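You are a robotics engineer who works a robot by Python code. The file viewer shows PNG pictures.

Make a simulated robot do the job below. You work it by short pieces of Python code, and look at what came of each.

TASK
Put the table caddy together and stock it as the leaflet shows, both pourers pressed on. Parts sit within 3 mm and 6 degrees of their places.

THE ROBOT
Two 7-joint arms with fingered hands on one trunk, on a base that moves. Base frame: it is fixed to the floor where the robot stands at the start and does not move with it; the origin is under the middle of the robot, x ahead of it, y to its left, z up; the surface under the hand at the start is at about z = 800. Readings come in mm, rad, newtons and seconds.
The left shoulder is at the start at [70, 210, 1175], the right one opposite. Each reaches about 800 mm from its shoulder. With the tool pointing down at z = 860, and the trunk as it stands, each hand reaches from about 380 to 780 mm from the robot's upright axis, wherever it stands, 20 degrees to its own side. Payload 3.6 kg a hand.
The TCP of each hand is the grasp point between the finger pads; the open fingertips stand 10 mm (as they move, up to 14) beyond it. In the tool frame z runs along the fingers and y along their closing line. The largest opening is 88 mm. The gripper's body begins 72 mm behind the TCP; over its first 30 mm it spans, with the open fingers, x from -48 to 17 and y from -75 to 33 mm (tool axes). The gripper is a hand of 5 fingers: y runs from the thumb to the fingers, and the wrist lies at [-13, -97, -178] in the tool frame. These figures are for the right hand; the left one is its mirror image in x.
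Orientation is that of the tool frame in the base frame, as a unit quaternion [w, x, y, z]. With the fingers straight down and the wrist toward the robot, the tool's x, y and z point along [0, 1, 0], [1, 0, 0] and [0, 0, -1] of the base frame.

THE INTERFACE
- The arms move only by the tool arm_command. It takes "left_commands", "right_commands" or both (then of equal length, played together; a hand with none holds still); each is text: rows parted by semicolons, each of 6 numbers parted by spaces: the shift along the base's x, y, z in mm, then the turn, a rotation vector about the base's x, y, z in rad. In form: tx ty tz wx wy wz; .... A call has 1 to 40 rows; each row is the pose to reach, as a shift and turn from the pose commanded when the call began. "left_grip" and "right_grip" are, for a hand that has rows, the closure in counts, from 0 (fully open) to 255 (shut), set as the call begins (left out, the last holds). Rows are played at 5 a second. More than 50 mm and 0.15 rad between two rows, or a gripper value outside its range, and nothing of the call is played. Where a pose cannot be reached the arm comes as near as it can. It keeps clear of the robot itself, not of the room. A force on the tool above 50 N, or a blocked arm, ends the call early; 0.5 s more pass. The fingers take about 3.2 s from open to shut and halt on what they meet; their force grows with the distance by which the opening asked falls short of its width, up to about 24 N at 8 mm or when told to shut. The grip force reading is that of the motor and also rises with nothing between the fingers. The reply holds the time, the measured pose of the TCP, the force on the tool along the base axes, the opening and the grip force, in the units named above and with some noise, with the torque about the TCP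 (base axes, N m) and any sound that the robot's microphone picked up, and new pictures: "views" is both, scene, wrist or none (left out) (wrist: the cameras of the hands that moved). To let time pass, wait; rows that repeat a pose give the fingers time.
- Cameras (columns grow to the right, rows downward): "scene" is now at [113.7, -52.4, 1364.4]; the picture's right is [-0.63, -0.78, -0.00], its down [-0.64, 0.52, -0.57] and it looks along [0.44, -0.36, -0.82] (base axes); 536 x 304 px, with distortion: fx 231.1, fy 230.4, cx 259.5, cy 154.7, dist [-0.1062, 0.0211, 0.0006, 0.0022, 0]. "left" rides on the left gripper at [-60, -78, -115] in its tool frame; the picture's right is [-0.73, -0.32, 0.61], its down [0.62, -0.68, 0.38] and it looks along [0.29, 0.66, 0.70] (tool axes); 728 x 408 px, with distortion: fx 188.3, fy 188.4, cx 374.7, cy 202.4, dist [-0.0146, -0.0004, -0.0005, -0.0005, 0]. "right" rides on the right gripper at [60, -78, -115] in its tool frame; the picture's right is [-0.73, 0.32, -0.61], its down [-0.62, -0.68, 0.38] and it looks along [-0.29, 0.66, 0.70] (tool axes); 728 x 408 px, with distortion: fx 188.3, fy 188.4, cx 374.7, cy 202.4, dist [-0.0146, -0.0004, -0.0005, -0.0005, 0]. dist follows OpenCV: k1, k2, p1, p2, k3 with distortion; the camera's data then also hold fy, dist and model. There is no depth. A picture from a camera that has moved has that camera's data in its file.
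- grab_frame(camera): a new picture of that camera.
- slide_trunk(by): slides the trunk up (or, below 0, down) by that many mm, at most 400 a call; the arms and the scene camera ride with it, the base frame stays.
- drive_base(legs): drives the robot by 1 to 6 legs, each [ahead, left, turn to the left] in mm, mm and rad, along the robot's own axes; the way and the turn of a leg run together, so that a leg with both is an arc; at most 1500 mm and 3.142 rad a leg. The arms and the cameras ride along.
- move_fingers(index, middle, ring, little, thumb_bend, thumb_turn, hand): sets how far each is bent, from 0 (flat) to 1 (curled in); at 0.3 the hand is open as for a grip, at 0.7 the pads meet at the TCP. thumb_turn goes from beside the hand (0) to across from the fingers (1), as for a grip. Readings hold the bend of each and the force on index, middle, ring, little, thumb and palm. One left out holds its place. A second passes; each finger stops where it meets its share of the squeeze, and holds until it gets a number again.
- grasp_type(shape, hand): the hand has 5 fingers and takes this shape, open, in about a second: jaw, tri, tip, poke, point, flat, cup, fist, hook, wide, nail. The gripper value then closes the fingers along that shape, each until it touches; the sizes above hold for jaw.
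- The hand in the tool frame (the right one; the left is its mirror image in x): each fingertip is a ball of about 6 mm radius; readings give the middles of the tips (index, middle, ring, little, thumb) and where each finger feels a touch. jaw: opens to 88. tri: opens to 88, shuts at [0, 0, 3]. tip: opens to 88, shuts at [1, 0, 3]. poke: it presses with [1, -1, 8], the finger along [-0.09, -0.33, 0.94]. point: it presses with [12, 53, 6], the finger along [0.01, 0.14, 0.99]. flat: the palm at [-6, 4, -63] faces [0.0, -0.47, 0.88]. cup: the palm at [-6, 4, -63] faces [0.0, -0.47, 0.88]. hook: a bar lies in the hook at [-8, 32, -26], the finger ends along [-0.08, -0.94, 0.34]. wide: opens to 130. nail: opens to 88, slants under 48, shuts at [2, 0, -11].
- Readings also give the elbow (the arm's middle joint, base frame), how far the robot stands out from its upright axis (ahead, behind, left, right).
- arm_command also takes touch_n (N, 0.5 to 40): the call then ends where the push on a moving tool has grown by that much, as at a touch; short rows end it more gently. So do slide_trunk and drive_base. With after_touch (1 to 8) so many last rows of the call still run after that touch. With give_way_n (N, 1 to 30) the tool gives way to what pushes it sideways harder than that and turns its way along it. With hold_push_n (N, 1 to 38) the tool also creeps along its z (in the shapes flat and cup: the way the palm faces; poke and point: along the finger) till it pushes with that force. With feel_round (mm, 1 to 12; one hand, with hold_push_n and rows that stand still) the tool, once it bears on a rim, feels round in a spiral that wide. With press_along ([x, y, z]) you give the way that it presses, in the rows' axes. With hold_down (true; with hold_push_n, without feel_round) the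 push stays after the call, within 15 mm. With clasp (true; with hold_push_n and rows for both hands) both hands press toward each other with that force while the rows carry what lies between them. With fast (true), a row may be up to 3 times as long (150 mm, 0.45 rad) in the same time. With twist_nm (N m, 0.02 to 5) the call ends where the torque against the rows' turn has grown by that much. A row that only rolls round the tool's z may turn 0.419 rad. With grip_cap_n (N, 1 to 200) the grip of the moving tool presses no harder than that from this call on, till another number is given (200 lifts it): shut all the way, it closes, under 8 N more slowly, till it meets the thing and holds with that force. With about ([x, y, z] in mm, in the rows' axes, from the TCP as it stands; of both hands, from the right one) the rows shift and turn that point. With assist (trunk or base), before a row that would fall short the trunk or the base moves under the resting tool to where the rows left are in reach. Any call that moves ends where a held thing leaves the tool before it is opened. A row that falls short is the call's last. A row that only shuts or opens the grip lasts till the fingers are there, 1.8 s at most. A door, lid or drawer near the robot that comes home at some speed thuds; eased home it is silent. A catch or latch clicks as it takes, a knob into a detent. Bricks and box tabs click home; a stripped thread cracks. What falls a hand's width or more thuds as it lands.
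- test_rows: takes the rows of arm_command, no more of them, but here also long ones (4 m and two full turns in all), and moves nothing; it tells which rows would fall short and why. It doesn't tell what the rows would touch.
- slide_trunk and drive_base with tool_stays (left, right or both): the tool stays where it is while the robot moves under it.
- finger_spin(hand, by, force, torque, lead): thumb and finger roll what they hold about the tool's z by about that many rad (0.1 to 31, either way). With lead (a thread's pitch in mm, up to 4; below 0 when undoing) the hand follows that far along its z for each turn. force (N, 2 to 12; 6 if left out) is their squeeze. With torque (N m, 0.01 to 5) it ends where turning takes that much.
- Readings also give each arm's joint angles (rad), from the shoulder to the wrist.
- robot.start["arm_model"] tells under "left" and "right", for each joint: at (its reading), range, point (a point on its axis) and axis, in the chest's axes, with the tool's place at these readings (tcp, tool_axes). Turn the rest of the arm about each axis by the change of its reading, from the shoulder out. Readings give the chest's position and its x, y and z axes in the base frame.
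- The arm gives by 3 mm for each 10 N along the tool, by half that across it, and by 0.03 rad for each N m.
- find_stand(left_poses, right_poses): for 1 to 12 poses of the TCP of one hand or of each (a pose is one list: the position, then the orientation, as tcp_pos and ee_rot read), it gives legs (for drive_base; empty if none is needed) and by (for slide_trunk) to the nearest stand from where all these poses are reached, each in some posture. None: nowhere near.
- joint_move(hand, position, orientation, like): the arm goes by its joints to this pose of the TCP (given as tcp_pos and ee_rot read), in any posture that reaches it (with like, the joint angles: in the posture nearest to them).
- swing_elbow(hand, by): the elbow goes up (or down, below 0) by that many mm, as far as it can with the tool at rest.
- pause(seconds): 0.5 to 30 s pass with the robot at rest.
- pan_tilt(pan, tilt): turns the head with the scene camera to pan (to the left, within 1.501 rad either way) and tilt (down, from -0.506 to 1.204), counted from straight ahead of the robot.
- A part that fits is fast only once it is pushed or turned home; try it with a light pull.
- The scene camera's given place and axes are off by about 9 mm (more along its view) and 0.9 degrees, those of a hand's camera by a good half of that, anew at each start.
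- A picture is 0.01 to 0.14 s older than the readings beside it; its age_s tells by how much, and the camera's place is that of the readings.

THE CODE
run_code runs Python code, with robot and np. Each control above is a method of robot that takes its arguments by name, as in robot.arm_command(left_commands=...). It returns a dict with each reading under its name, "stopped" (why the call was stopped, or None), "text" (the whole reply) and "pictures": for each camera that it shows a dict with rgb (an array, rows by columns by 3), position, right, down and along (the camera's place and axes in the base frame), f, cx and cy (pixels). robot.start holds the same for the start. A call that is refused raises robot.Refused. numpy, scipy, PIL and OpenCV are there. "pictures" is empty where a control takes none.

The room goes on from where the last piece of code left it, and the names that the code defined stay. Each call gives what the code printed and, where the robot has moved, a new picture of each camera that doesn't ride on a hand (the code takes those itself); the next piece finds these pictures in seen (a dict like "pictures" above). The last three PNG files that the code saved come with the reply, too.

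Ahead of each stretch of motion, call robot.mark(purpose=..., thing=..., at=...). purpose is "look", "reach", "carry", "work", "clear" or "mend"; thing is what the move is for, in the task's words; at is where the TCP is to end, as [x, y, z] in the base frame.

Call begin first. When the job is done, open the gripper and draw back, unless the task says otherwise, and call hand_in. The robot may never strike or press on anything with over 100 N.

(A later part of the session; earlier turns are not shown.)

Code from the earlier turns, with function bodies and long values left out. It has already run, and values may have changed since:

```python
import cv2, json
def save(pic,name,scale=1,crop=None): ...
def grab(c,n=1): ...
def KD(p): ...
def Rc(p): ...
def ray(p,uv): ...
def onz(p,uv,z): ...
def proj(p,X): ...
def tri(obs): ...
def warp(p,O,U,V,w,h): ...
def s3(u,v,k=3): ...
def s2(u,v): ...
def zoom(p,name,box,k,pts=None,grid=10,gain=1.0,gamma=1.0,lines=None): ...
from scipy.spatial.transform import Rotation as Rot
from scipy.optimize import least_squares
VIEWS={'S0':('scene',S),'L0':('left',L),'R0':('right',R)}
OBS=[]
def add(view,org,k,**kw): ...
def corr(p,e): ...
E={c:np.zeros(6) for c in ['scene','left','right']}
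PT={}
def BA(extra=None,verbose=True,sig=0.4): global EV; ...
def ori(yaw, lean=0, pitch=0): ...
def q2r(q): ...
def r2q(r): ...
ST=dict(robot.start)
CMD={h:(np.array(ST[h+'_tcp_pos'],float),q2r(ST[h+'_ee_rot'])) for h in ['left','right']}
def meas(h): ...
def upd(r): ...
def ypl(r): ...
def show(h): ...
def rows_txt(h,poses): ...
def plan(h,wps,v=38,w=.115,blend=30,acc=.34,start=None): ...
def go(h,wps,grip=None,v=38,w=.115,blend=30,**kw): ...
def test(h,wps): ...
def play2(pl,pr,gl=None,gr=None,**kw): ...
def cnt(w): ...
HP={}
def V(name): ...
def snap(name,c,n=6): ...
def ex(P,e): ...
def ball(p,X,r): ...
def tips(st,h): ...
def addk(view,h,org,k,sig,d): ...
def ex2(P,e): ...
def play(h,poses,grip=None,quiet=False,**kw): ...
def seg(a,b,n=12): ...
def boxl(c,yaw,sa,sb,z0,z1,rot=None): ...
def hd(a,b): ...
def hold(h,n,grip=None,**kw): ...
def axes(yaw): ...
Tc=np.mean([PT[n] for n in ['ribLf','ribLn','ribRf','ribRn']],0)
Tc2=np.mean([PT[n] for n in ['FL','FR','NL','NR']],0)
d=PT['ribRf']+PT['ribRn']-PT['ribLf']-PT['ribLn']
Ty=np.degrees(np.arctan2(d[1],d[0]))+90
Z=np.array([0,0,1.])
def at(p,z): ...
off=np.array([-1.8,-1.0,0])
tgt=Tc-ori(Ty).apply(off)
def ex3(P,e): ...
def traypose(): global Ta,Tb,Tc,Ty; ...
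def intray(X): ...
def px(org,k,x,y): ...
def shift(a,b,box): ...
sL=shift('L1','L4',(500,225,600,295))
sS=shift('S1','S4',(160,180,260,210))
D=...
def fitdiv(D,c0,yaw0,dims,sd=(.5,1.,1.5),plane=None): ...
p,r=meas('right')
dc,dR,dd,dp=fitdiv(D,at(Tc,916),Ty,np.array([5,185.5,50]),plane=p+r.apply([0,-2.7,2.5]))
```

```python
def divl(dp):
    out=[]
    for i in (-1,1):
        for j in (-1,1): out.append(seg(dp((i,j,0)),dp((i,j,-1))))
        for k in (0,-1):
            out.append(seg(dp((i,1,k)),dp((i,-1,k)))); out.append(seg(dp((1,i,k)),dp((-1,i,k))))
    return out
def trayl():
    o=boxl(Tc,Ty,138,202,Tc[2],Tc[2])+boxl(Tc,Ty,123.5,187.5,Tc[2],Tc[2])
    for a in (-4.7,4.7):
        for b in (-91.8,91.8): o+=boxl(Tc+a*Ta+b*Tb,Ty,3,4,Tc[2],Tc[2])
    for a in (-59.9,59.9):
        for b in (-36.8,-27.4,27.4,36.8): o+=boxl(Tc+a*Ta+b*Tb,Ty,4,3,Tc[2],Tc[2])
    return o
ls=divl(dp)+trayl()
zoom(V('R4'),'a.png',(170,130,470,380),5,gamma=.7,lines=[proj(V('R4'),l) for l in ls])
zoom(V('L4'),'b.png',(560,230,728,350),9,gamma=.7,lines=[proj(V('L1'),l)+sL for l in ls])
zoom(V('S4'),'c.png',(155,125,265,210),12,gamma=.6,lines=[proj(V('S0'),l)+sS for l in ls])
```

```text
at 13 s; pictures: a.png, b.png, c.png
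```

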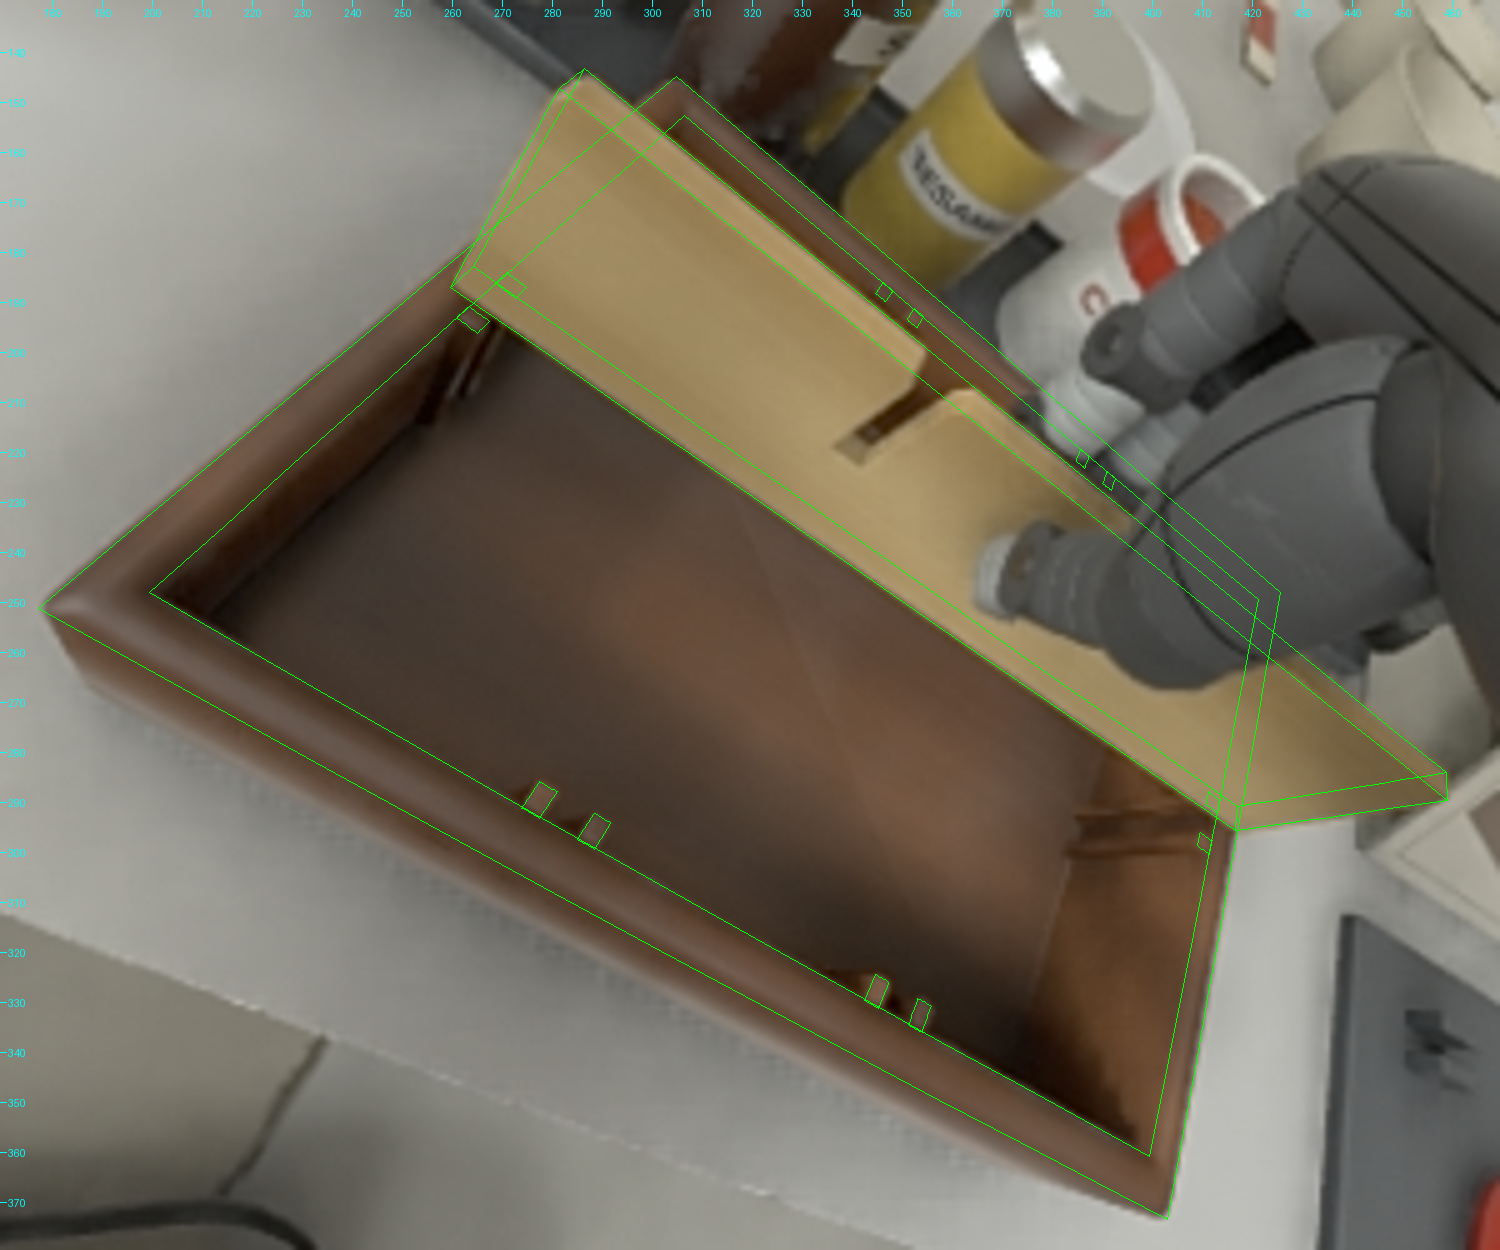

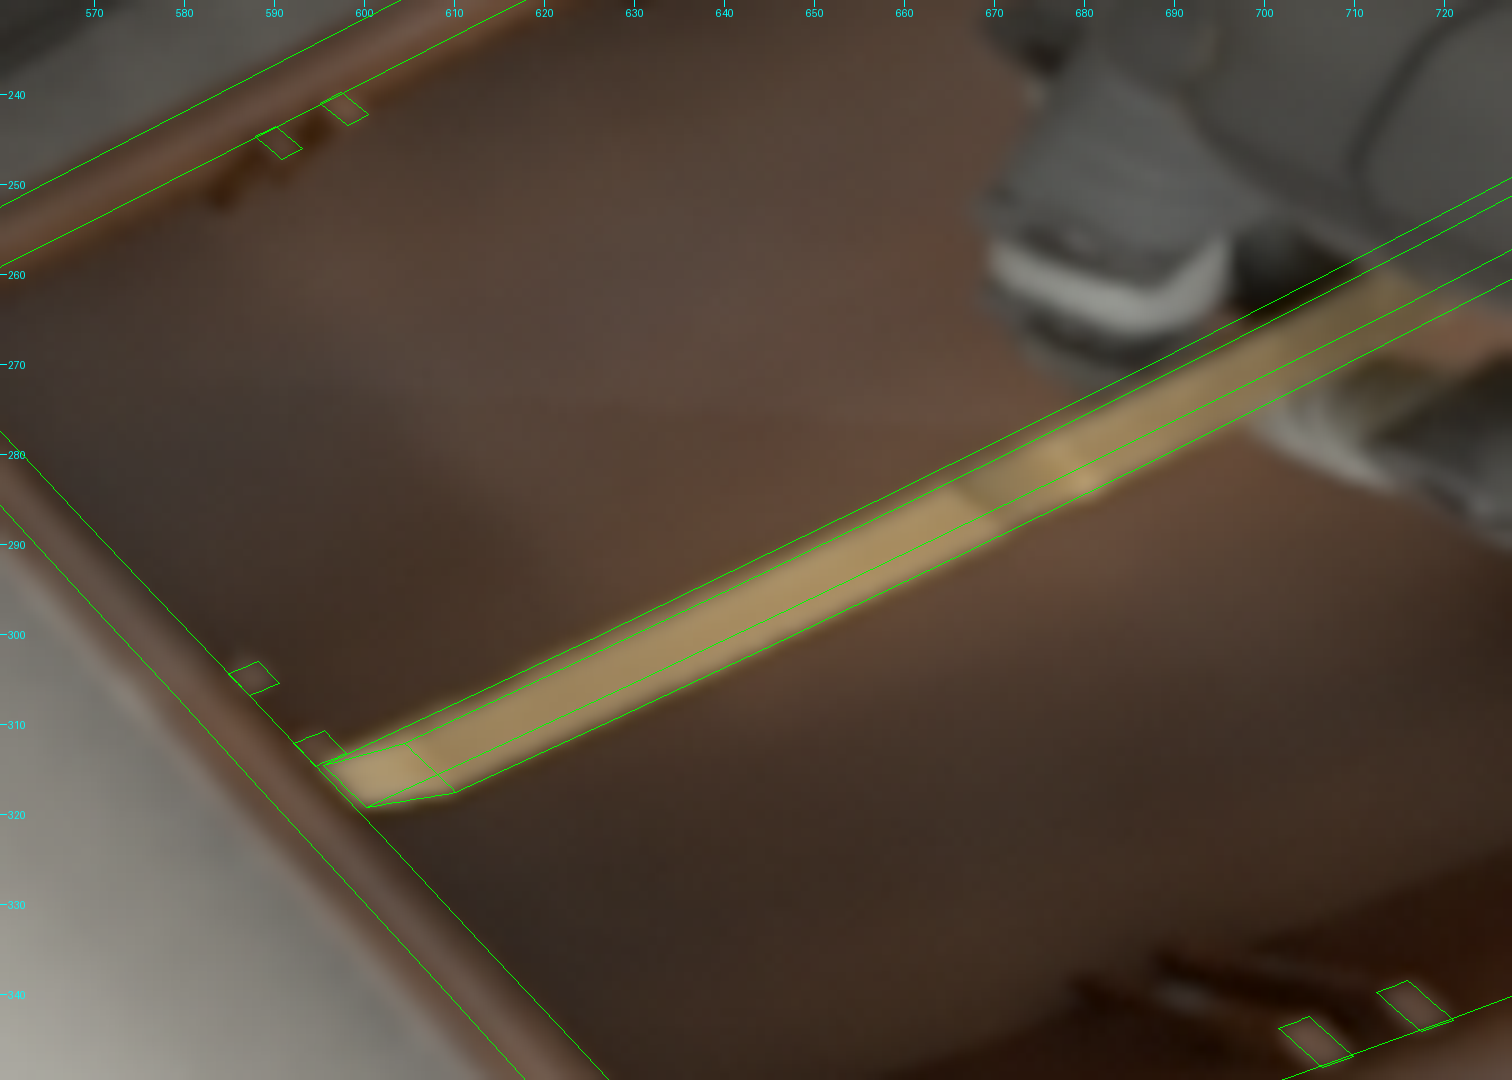

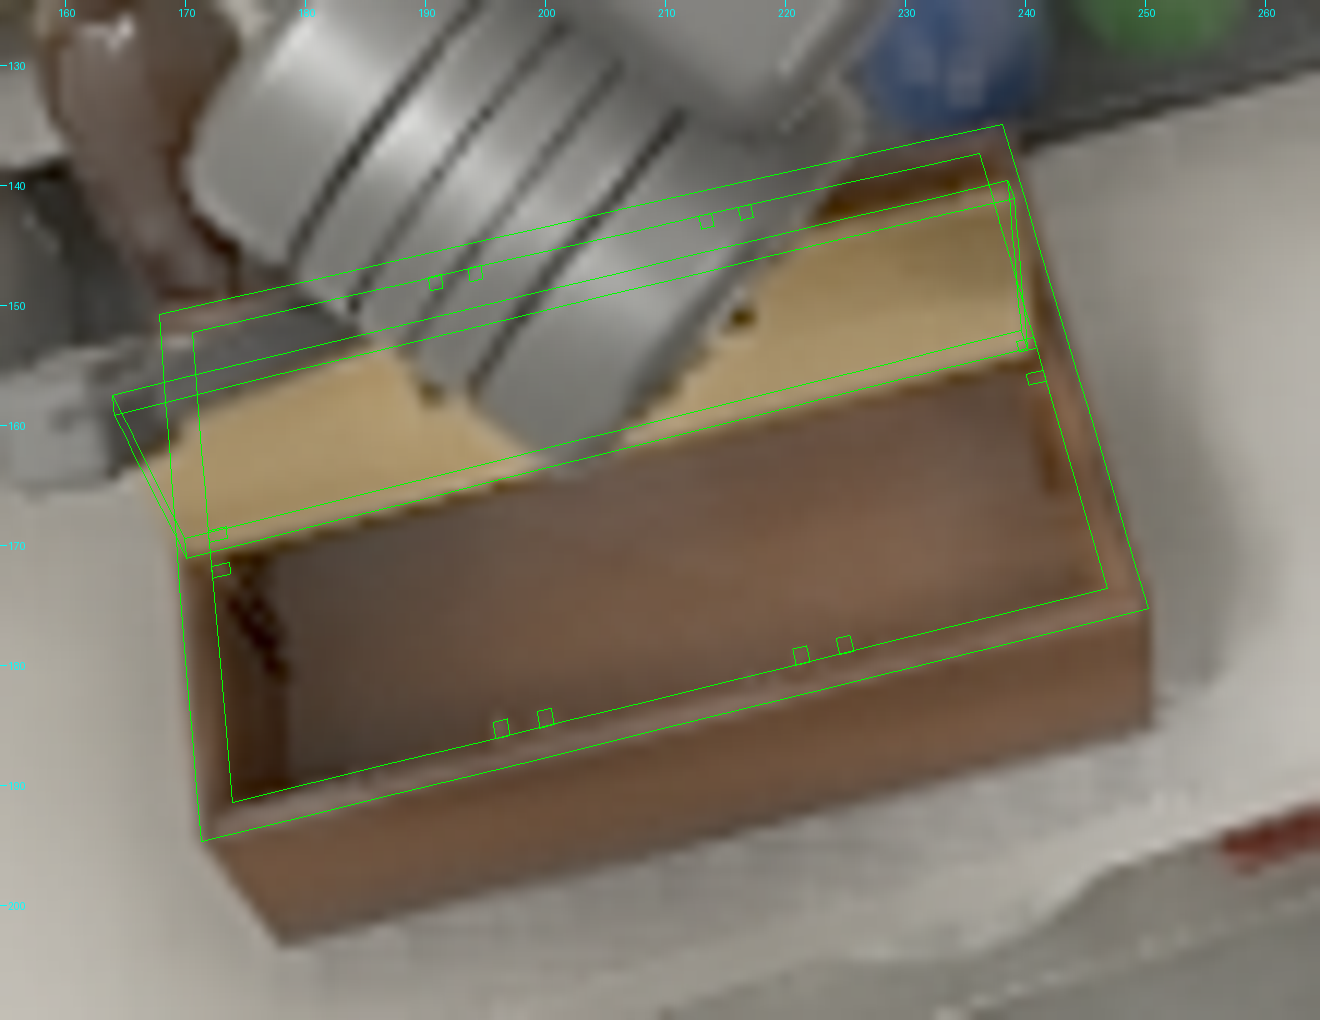

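```python
dc,dR,dd,dp=fitdiv(D+[(V('L1'),(0,.345,0),px((560,230),9,1030,486)-sL,.4)],at(Tc,916),Ty,np.array([5,185.5,50]),plane=p+r.apply([0,-2.7,2.5]))
p,r=meas('right')
IN=(r.inv().apply(dc-p),r.inv()*dR,dd.copy())
def tcp_for(c,Rw,IN):
    rt=Rw*IN[1].inv(); return np.array(c)-rt.apply(IN[0]),rt
def held(h,IN):
    p,r=meas(h); c=p+r.apply(IN[0]); Rw=r*IN[1]
    return lambda m:c+Rw.apply(np.array(m)*IN[2]*[.5,.5,1])
Rz=lambda d:Rot.from_euler('z',d,degrees=True)
t=tcp_for(Tc+Z*53.5,Rz(Ty),IN); print(t[0],ypl(t[1]))
go('right',[t],v=8,w=.04)
dp=held('right',IN)
for m in [(0,1,-1),(0,-1,-1),(0,1,0),(0,-1,0)]: print(m,intray(dp(m)))
snap('R5','right'); snap('L5','left'); snap('S5','scene')
sL=shift('L1','L5',(500,225,600,295)); sS=shift('S1','S5',(160,180,260,210)); print(sL,sS)
ls=divl(dp)+trayl()
zoom(V('R5'),'a.png',(170,130,470,380),5,gamma=.7,lines=[proj(V('R5'),l) for l in ls])
zoom(V('L5'),'b.png',(560,230,728,350),9,gamma=.7,lines=[proj(V('L1'),l)+sL for l in ls])
zoom(V('S5'),'c.png',(155,125,265,210),12,gamma=.6,lines=[proj(V('S0'),l)+sS for l in ls])
```

```text
res [-0.5  0.9  0.8 -0.7 -0.4 -0.6  0.6 -0.2 -0.3  1.7 -0.1  0.6  1.  -0.4
 -1.6 -0.6 -1.1  0.2  0.3  0.9  0.2 -0.6  0.1  1.3  0.4 -0.2  0.2  0.4
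 -0.4 -0.4  0.5  0.2 -0.1 -2.9]
x [ 446.05 -150.73  917.95    1.95    4.12    2.42    5.27  185.75   49.91] sd [0.16 0.34 0.36 0.18 0.34 0.14 0.29 0.57 0.53]
[ 446.95 -151.17  892.76] [-25.32   1.78   4.63]
right t 14.6 pos [ 449.8 -150.9  892.4] yaw/lean/pitch [-25.33   1.78   4.3 ] F [0.5, -0.2, 0.2] T [-0.03, 0.01, -0.03] w 0.3 ff [12.1, 11.8, 0.1, 0.0, 23.8, 0.0] elbow [343.2, -329.8, 1261.5] stopped None
(0, 1, -1) [ 2.35 94.24  3.27]
(0, -1, -1) [  2.31 -91.5    3.21]
(0, 1, 0) [ 2.63 94.23 53.17]
(0, -1, 0) [  2.59 -91.52  53.11]
[-0.   -0.36] [0.49 0.12]
at 15 s; pictures: scene, a.png, b.png, c.png
```

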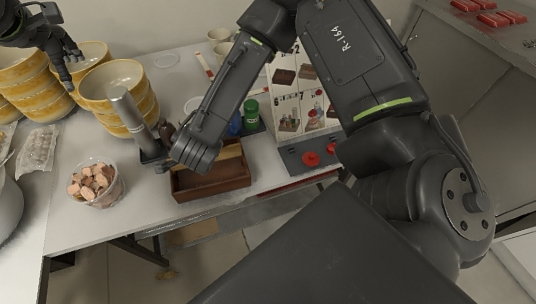

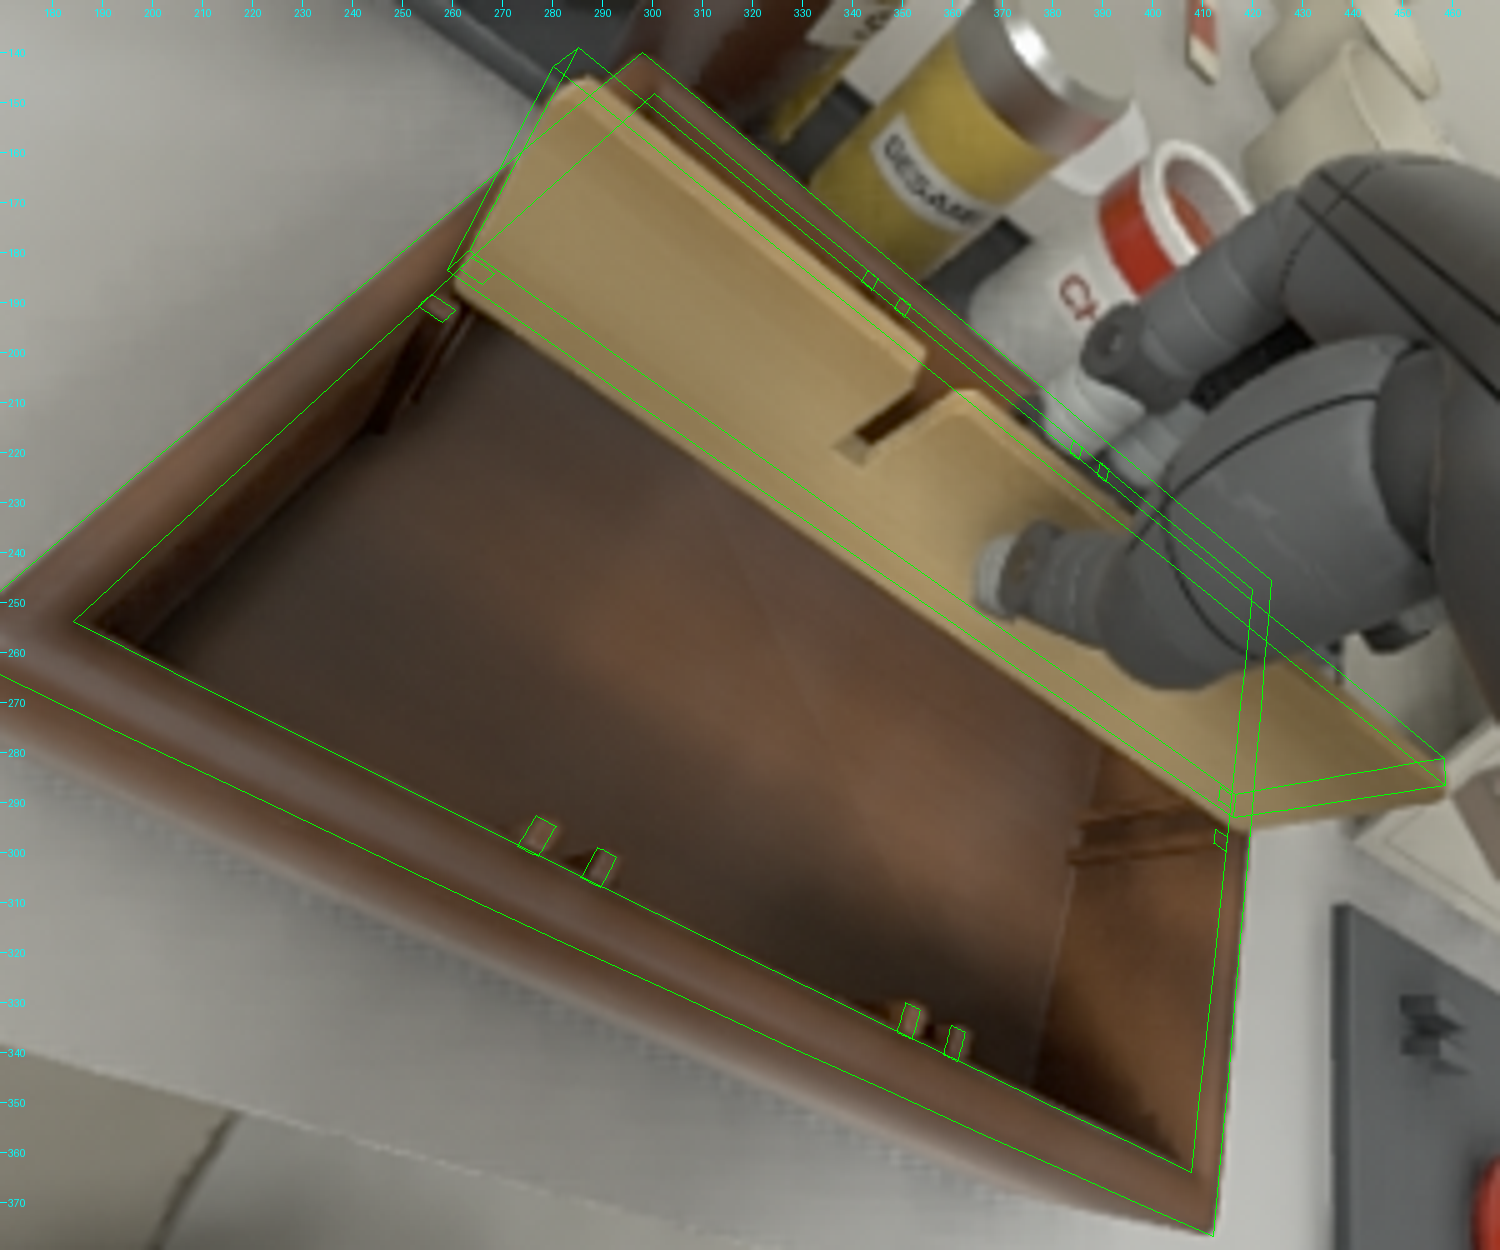

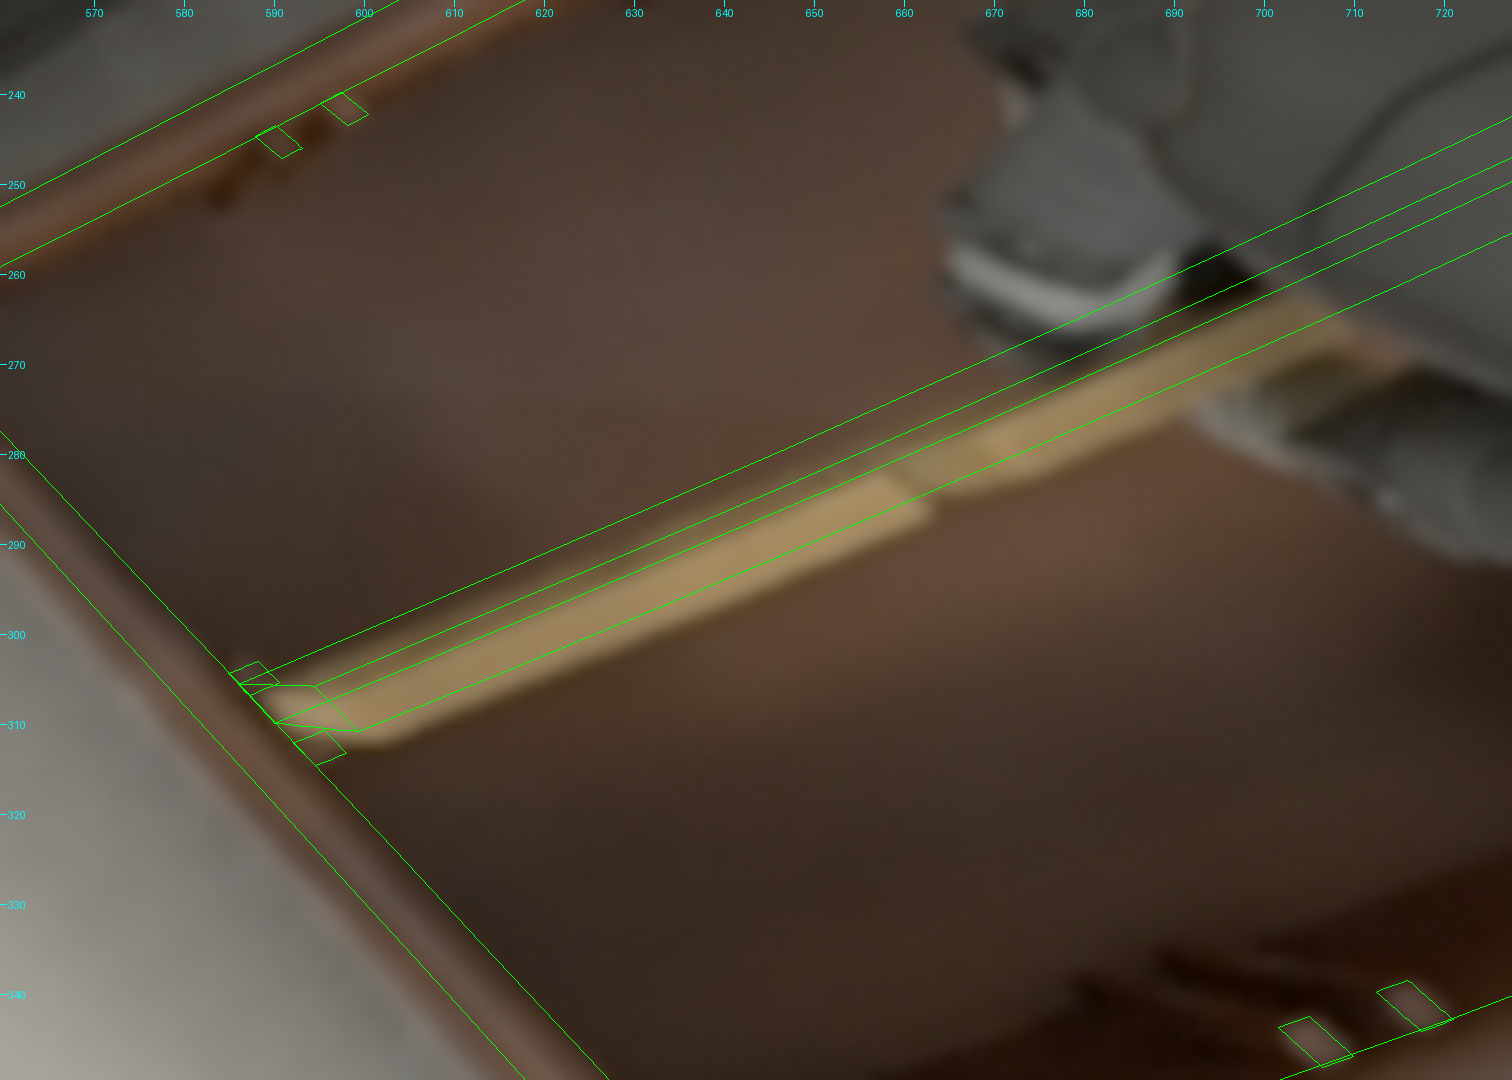

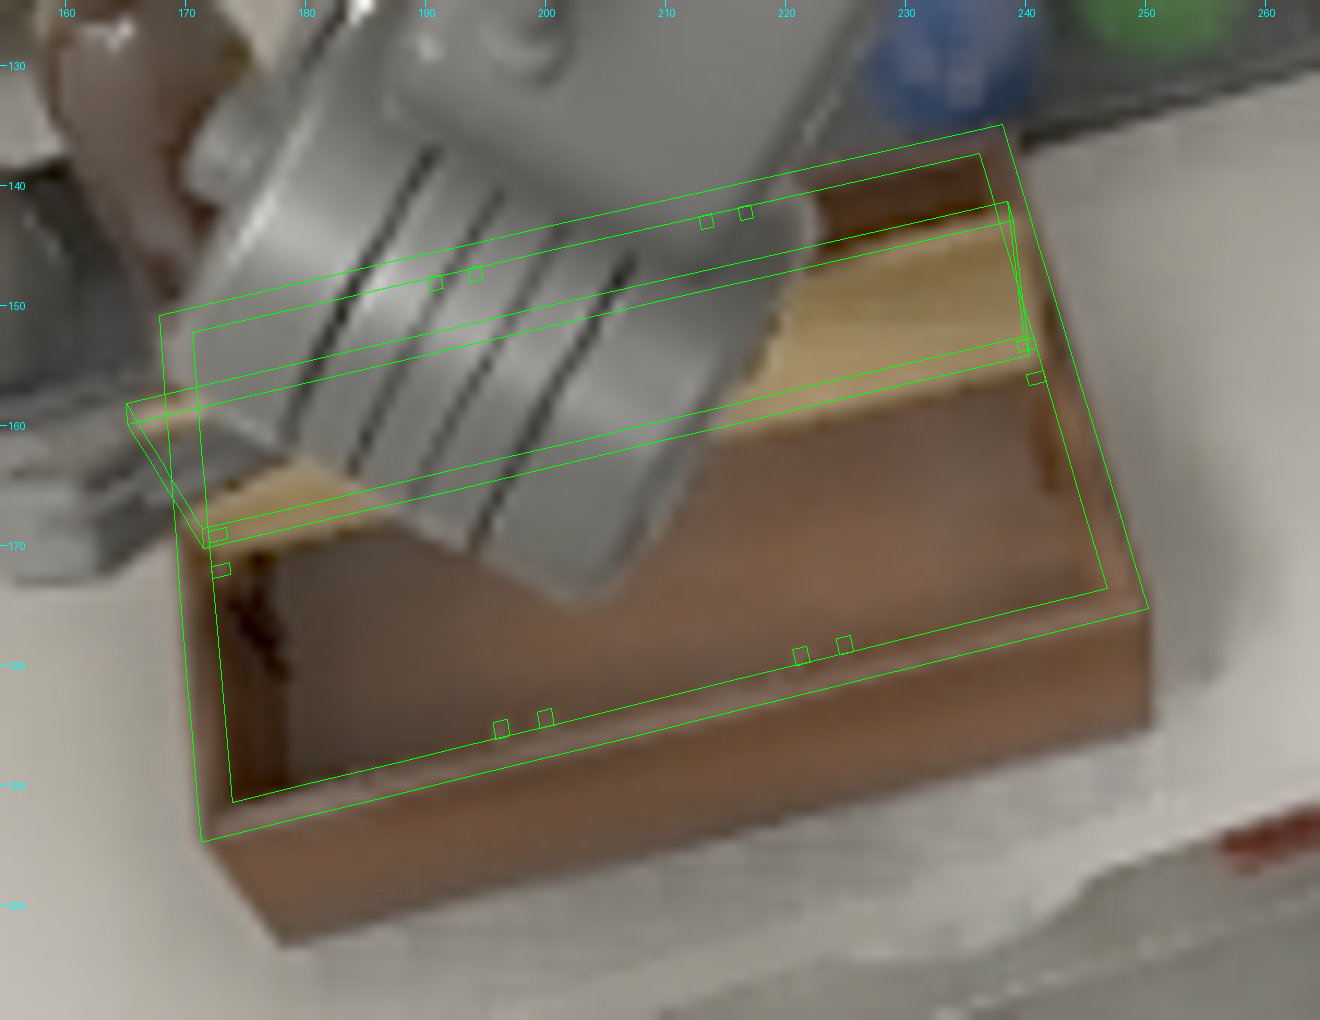

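```python
MT={}
def mount(h):
    T=[];Q=[]
    for n,(c,pp) in VIEWS.items():
        if c==h:
            st=HP[n]; r=q2r(st[h+'_ee_rot']); T.append(r.inv().apply(pp['position']-np.array(st[h+'_tcp_pos']))); Q.append(r.inv()*Rot.from_matrix(Rc(pp).T))
    Q=Rot.concatenate(Q); MT[h]=(np.mean(T,0),Q.mean()); return np.array(T),np.degrees((Q*Q.mean().inv()).as_rotvec())
for h in ['right','left']: print(np.hstack(mount(h)),MT[h][0])
def campose(h,pp=None):
    if pp is None: pp=robot.grab_frame(camera=h)['pictures'][h]
    r=Rot.from_matrix(Rc(pp).T)*MT[h][1].inv(); return pp['position']-r.apply(MT[h][0]),r
p,r=campose('right',VIEWS['R4'][1]); IN=(r.inv().apply(dc-p),r.inv()*dR,dd.copy()); print(p,IN[0])
def held(h,IN):
    p,r=campose(h); c=p+r.apply(IN[0]); Rw=r*IN[1]
    return lambda m:c+Rw.apply(np.array(m)*IN[2]*[.5,.5,1])
dp=held('right',IN)
for m in [(0,1,-1),(0,-1,-1),(0,1,0),(0,-1,0)]: print(m,intray(dp(m)))
ls=divl(dp)+trayl()
zoom(V('L5'),'b.png',(570,280,650,330),16,gamma=.7,lines=[proj(V('L1'),l)+sL for l in ls])
zoom(V('R5'),'a.png',(240,165,300,215),16,gamma=.6)
zoom(V('R5'),'c.png',(380,270,440,320),16,gamma=.6)
```

```text
[[  60.84  -77.79 -115.16   -0.14   -0.02   -0.06]
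 [  61.71  -77.13 -113.67    0.04   -0.01    0.06]
 [  59.74  -77.76 -113.72   -0.08    0.01   -0.05]
 [  60.4   -77.7  -115.13   -0.01   -0.07   -0.07]
 [  62.43  -76.69 -115.74    0.14   -0.01    0.11]
 [  59.52  -78.56 -114.71    0.06    0.1     0.01]] [  60.77  -77.6  -114.69]
[[ -61.22  -77.93 -112.38   -0.26   -0.07    0.16]
 [ -59.89  -76.98 -113.63    0.08    0.04   -0.04]
 [ -59.8   -77.02 -113.73    0.09    0.02   -0.06]
 [ -59.8   -77.02 -113.73    0.1     0.01   -0.06]] [ -60.18  -77.24 -113.37]
[ 447.06 -148.53  902.39] [ -2.4    0.02 -15.57]
(0, 1, -1) [ 0.59 91.78  2.34]
(0, -1, -1) [  0.9  -93.96   1.94]
(0, 1, 0) [ 0.8  91.68 52.25]
(0, -1, 0) [  1.12 -94.07  51.85]
at 15 s; pictures: b.png, a.png, c.png
```

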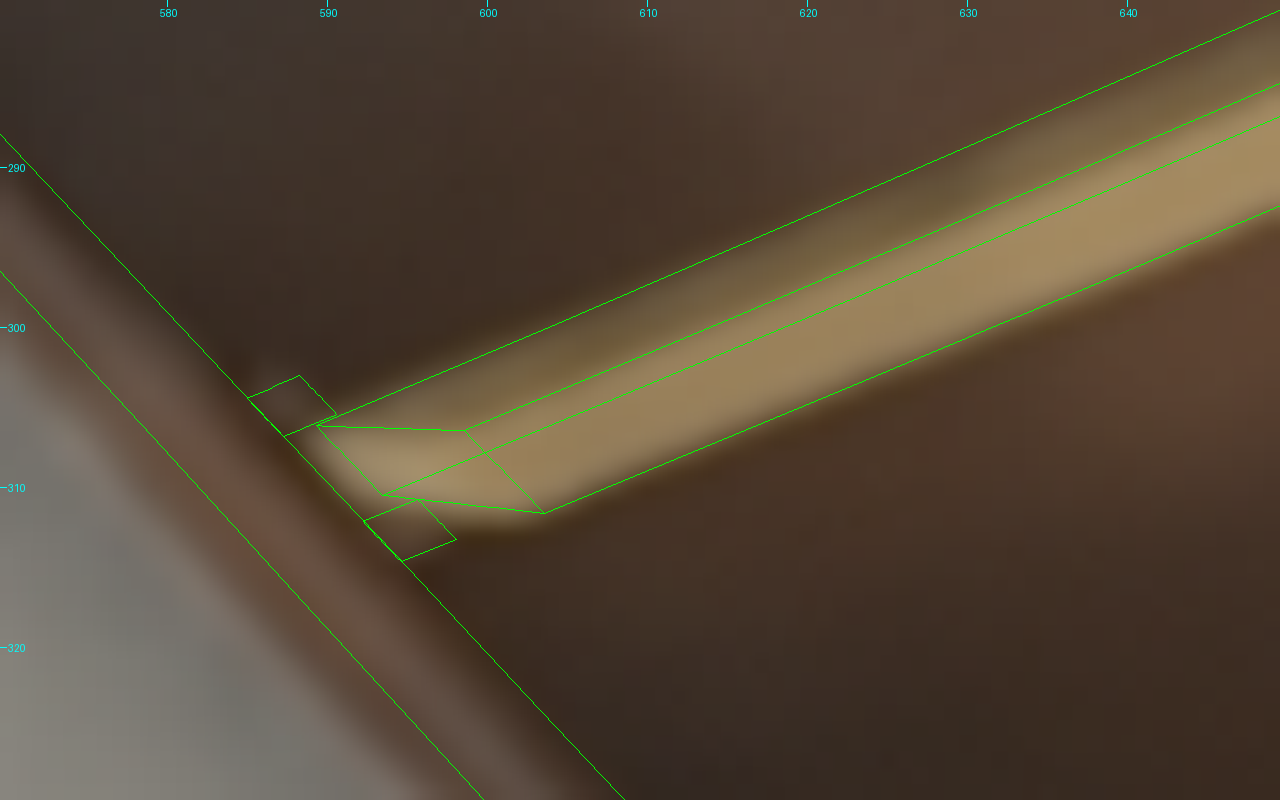

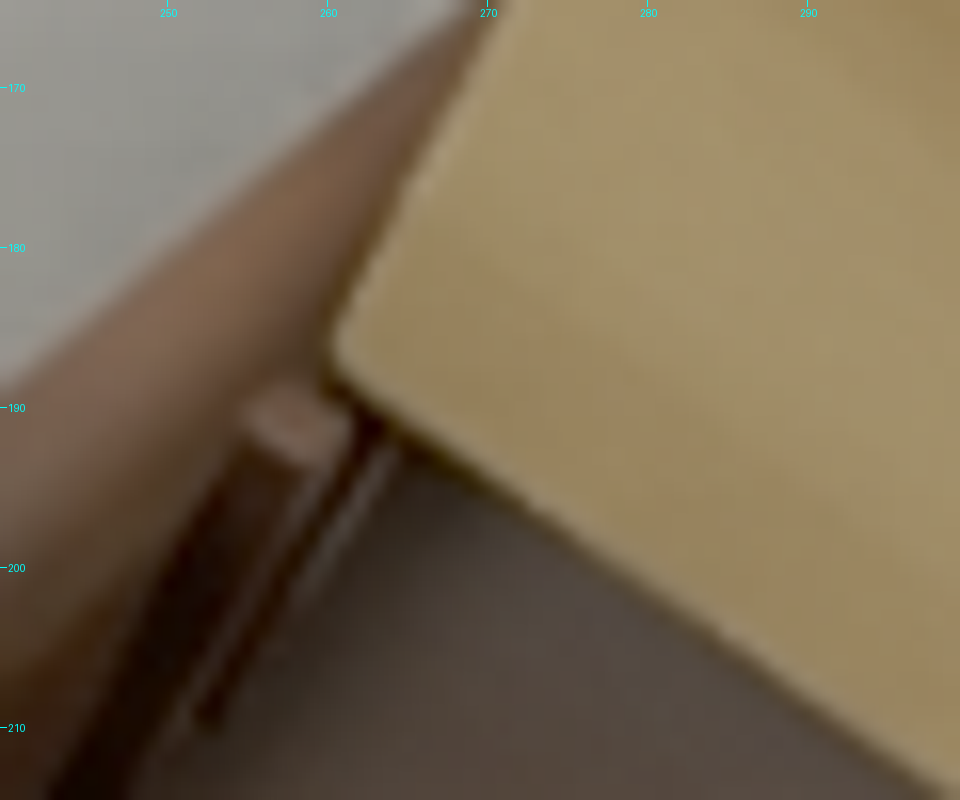

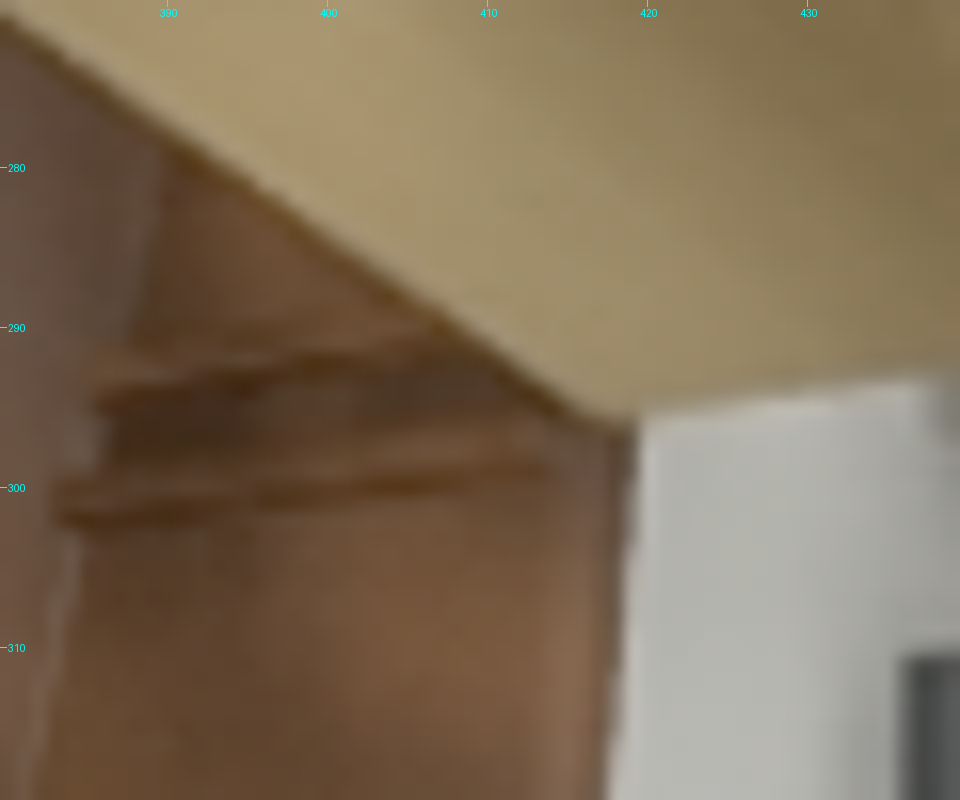

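```python
def sync():
    for g in CMD: CMD[g]=campose(g)
def play(h,poses,grip=None,quiet=False,**kw):
    a={h+'_commands':rows_txt(h,poses)}
    if grip is not None: a[h+'_grip']=int(round(grip))
    r=upd(robot.arm_command(**a,**kw))
    ST[h+'_touch']=r.get(h+'_touch'); ST[h+'_mean force']=r.get(h+'_mean force')
    sync()
    if not quiet:
        print(h,'t',ST['time'],'pos',CMD[h][0],'ypl',ypl(CMD[h][1]),'F',ST[h+'_wrist_force'],ST[h+'_mean force'],'T',ST[h+'_torque'],'w',ST[h+'_grip_width'],'ff',ST[h+'_finger forces'],'elbow',ST[h+'_elbow'],'stopped',ST['stopped'])
        for ln in r['text'].split('\n'):
            if not ln.startswith(('left_','right_','time','trunk travel','robot x','stands','chest','head','left joints','right joints')): print('   >>',ln)
    return r
sync()
p,r=CMD['right']; p=p-0.4*Ta+0.7*Tb
robot.mark(purpose='carry',thing='long divider',at=list(map(float,p-53*Z)))
ds=[.5,2,3.5,5,7,10,14,19,24,29,34,39,43,46,48.5,50.5,52,53.5,55,56.5,58]
play('right',[(p-d*Z,r) for d in ds],touch_n=4)
dp=held('right',IN)
for m in [(0,1,-1),(0,-1,-1),(0,1,0),(0,-1,0)]: print(m,intray(dp(m)))
snap('R6','right'); snap('L6','left')
ls=divl(dp)+trayl()
zoom(V('R6'),'a.png',(130,100,530,408),4,gamma=.7,lines=[proj(V('R6'),l) for l in ls])
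zoom(V('L6'),'b.png',(520,170,728,390),5,gamma=.7,lines=[proj(V('L1'),l)+sL for l in ls])
```

```text
right t 17.4 pos [ 447.68 -150.06  867.84] ypl [-25.38   1.69   4.19] F [-0.1, 0.0, 0.1] None T [0.08, -0.08, 0.01] w 0.3 ff [12.0, 11.2, 0.1, 0.1, 23.0, 0.0] elbow [348.0, -326.8, 1237.1] stopped stopped in row 12 (right hand): the force on the tool changed by as much as was asked; the commanded pose now lies on the row's line, as far along as the tool got
   >> stopped in row 12 (right hand): the force on the tool changed by as much as was asked; the commanded pose now lies on the row's line, as far along as the tool got
(0, 1, -1) [ -0.52  92.74 -22.03]
(0, -1, -1) [ -0.4  -93.   -22.37]
(0, 1, 0) [-0.26 92.65 27.87]
(0, -1, 0) [ -0.14 -93.09  27.53]
at 17 s; pictures: scene, a.png, b.png
```

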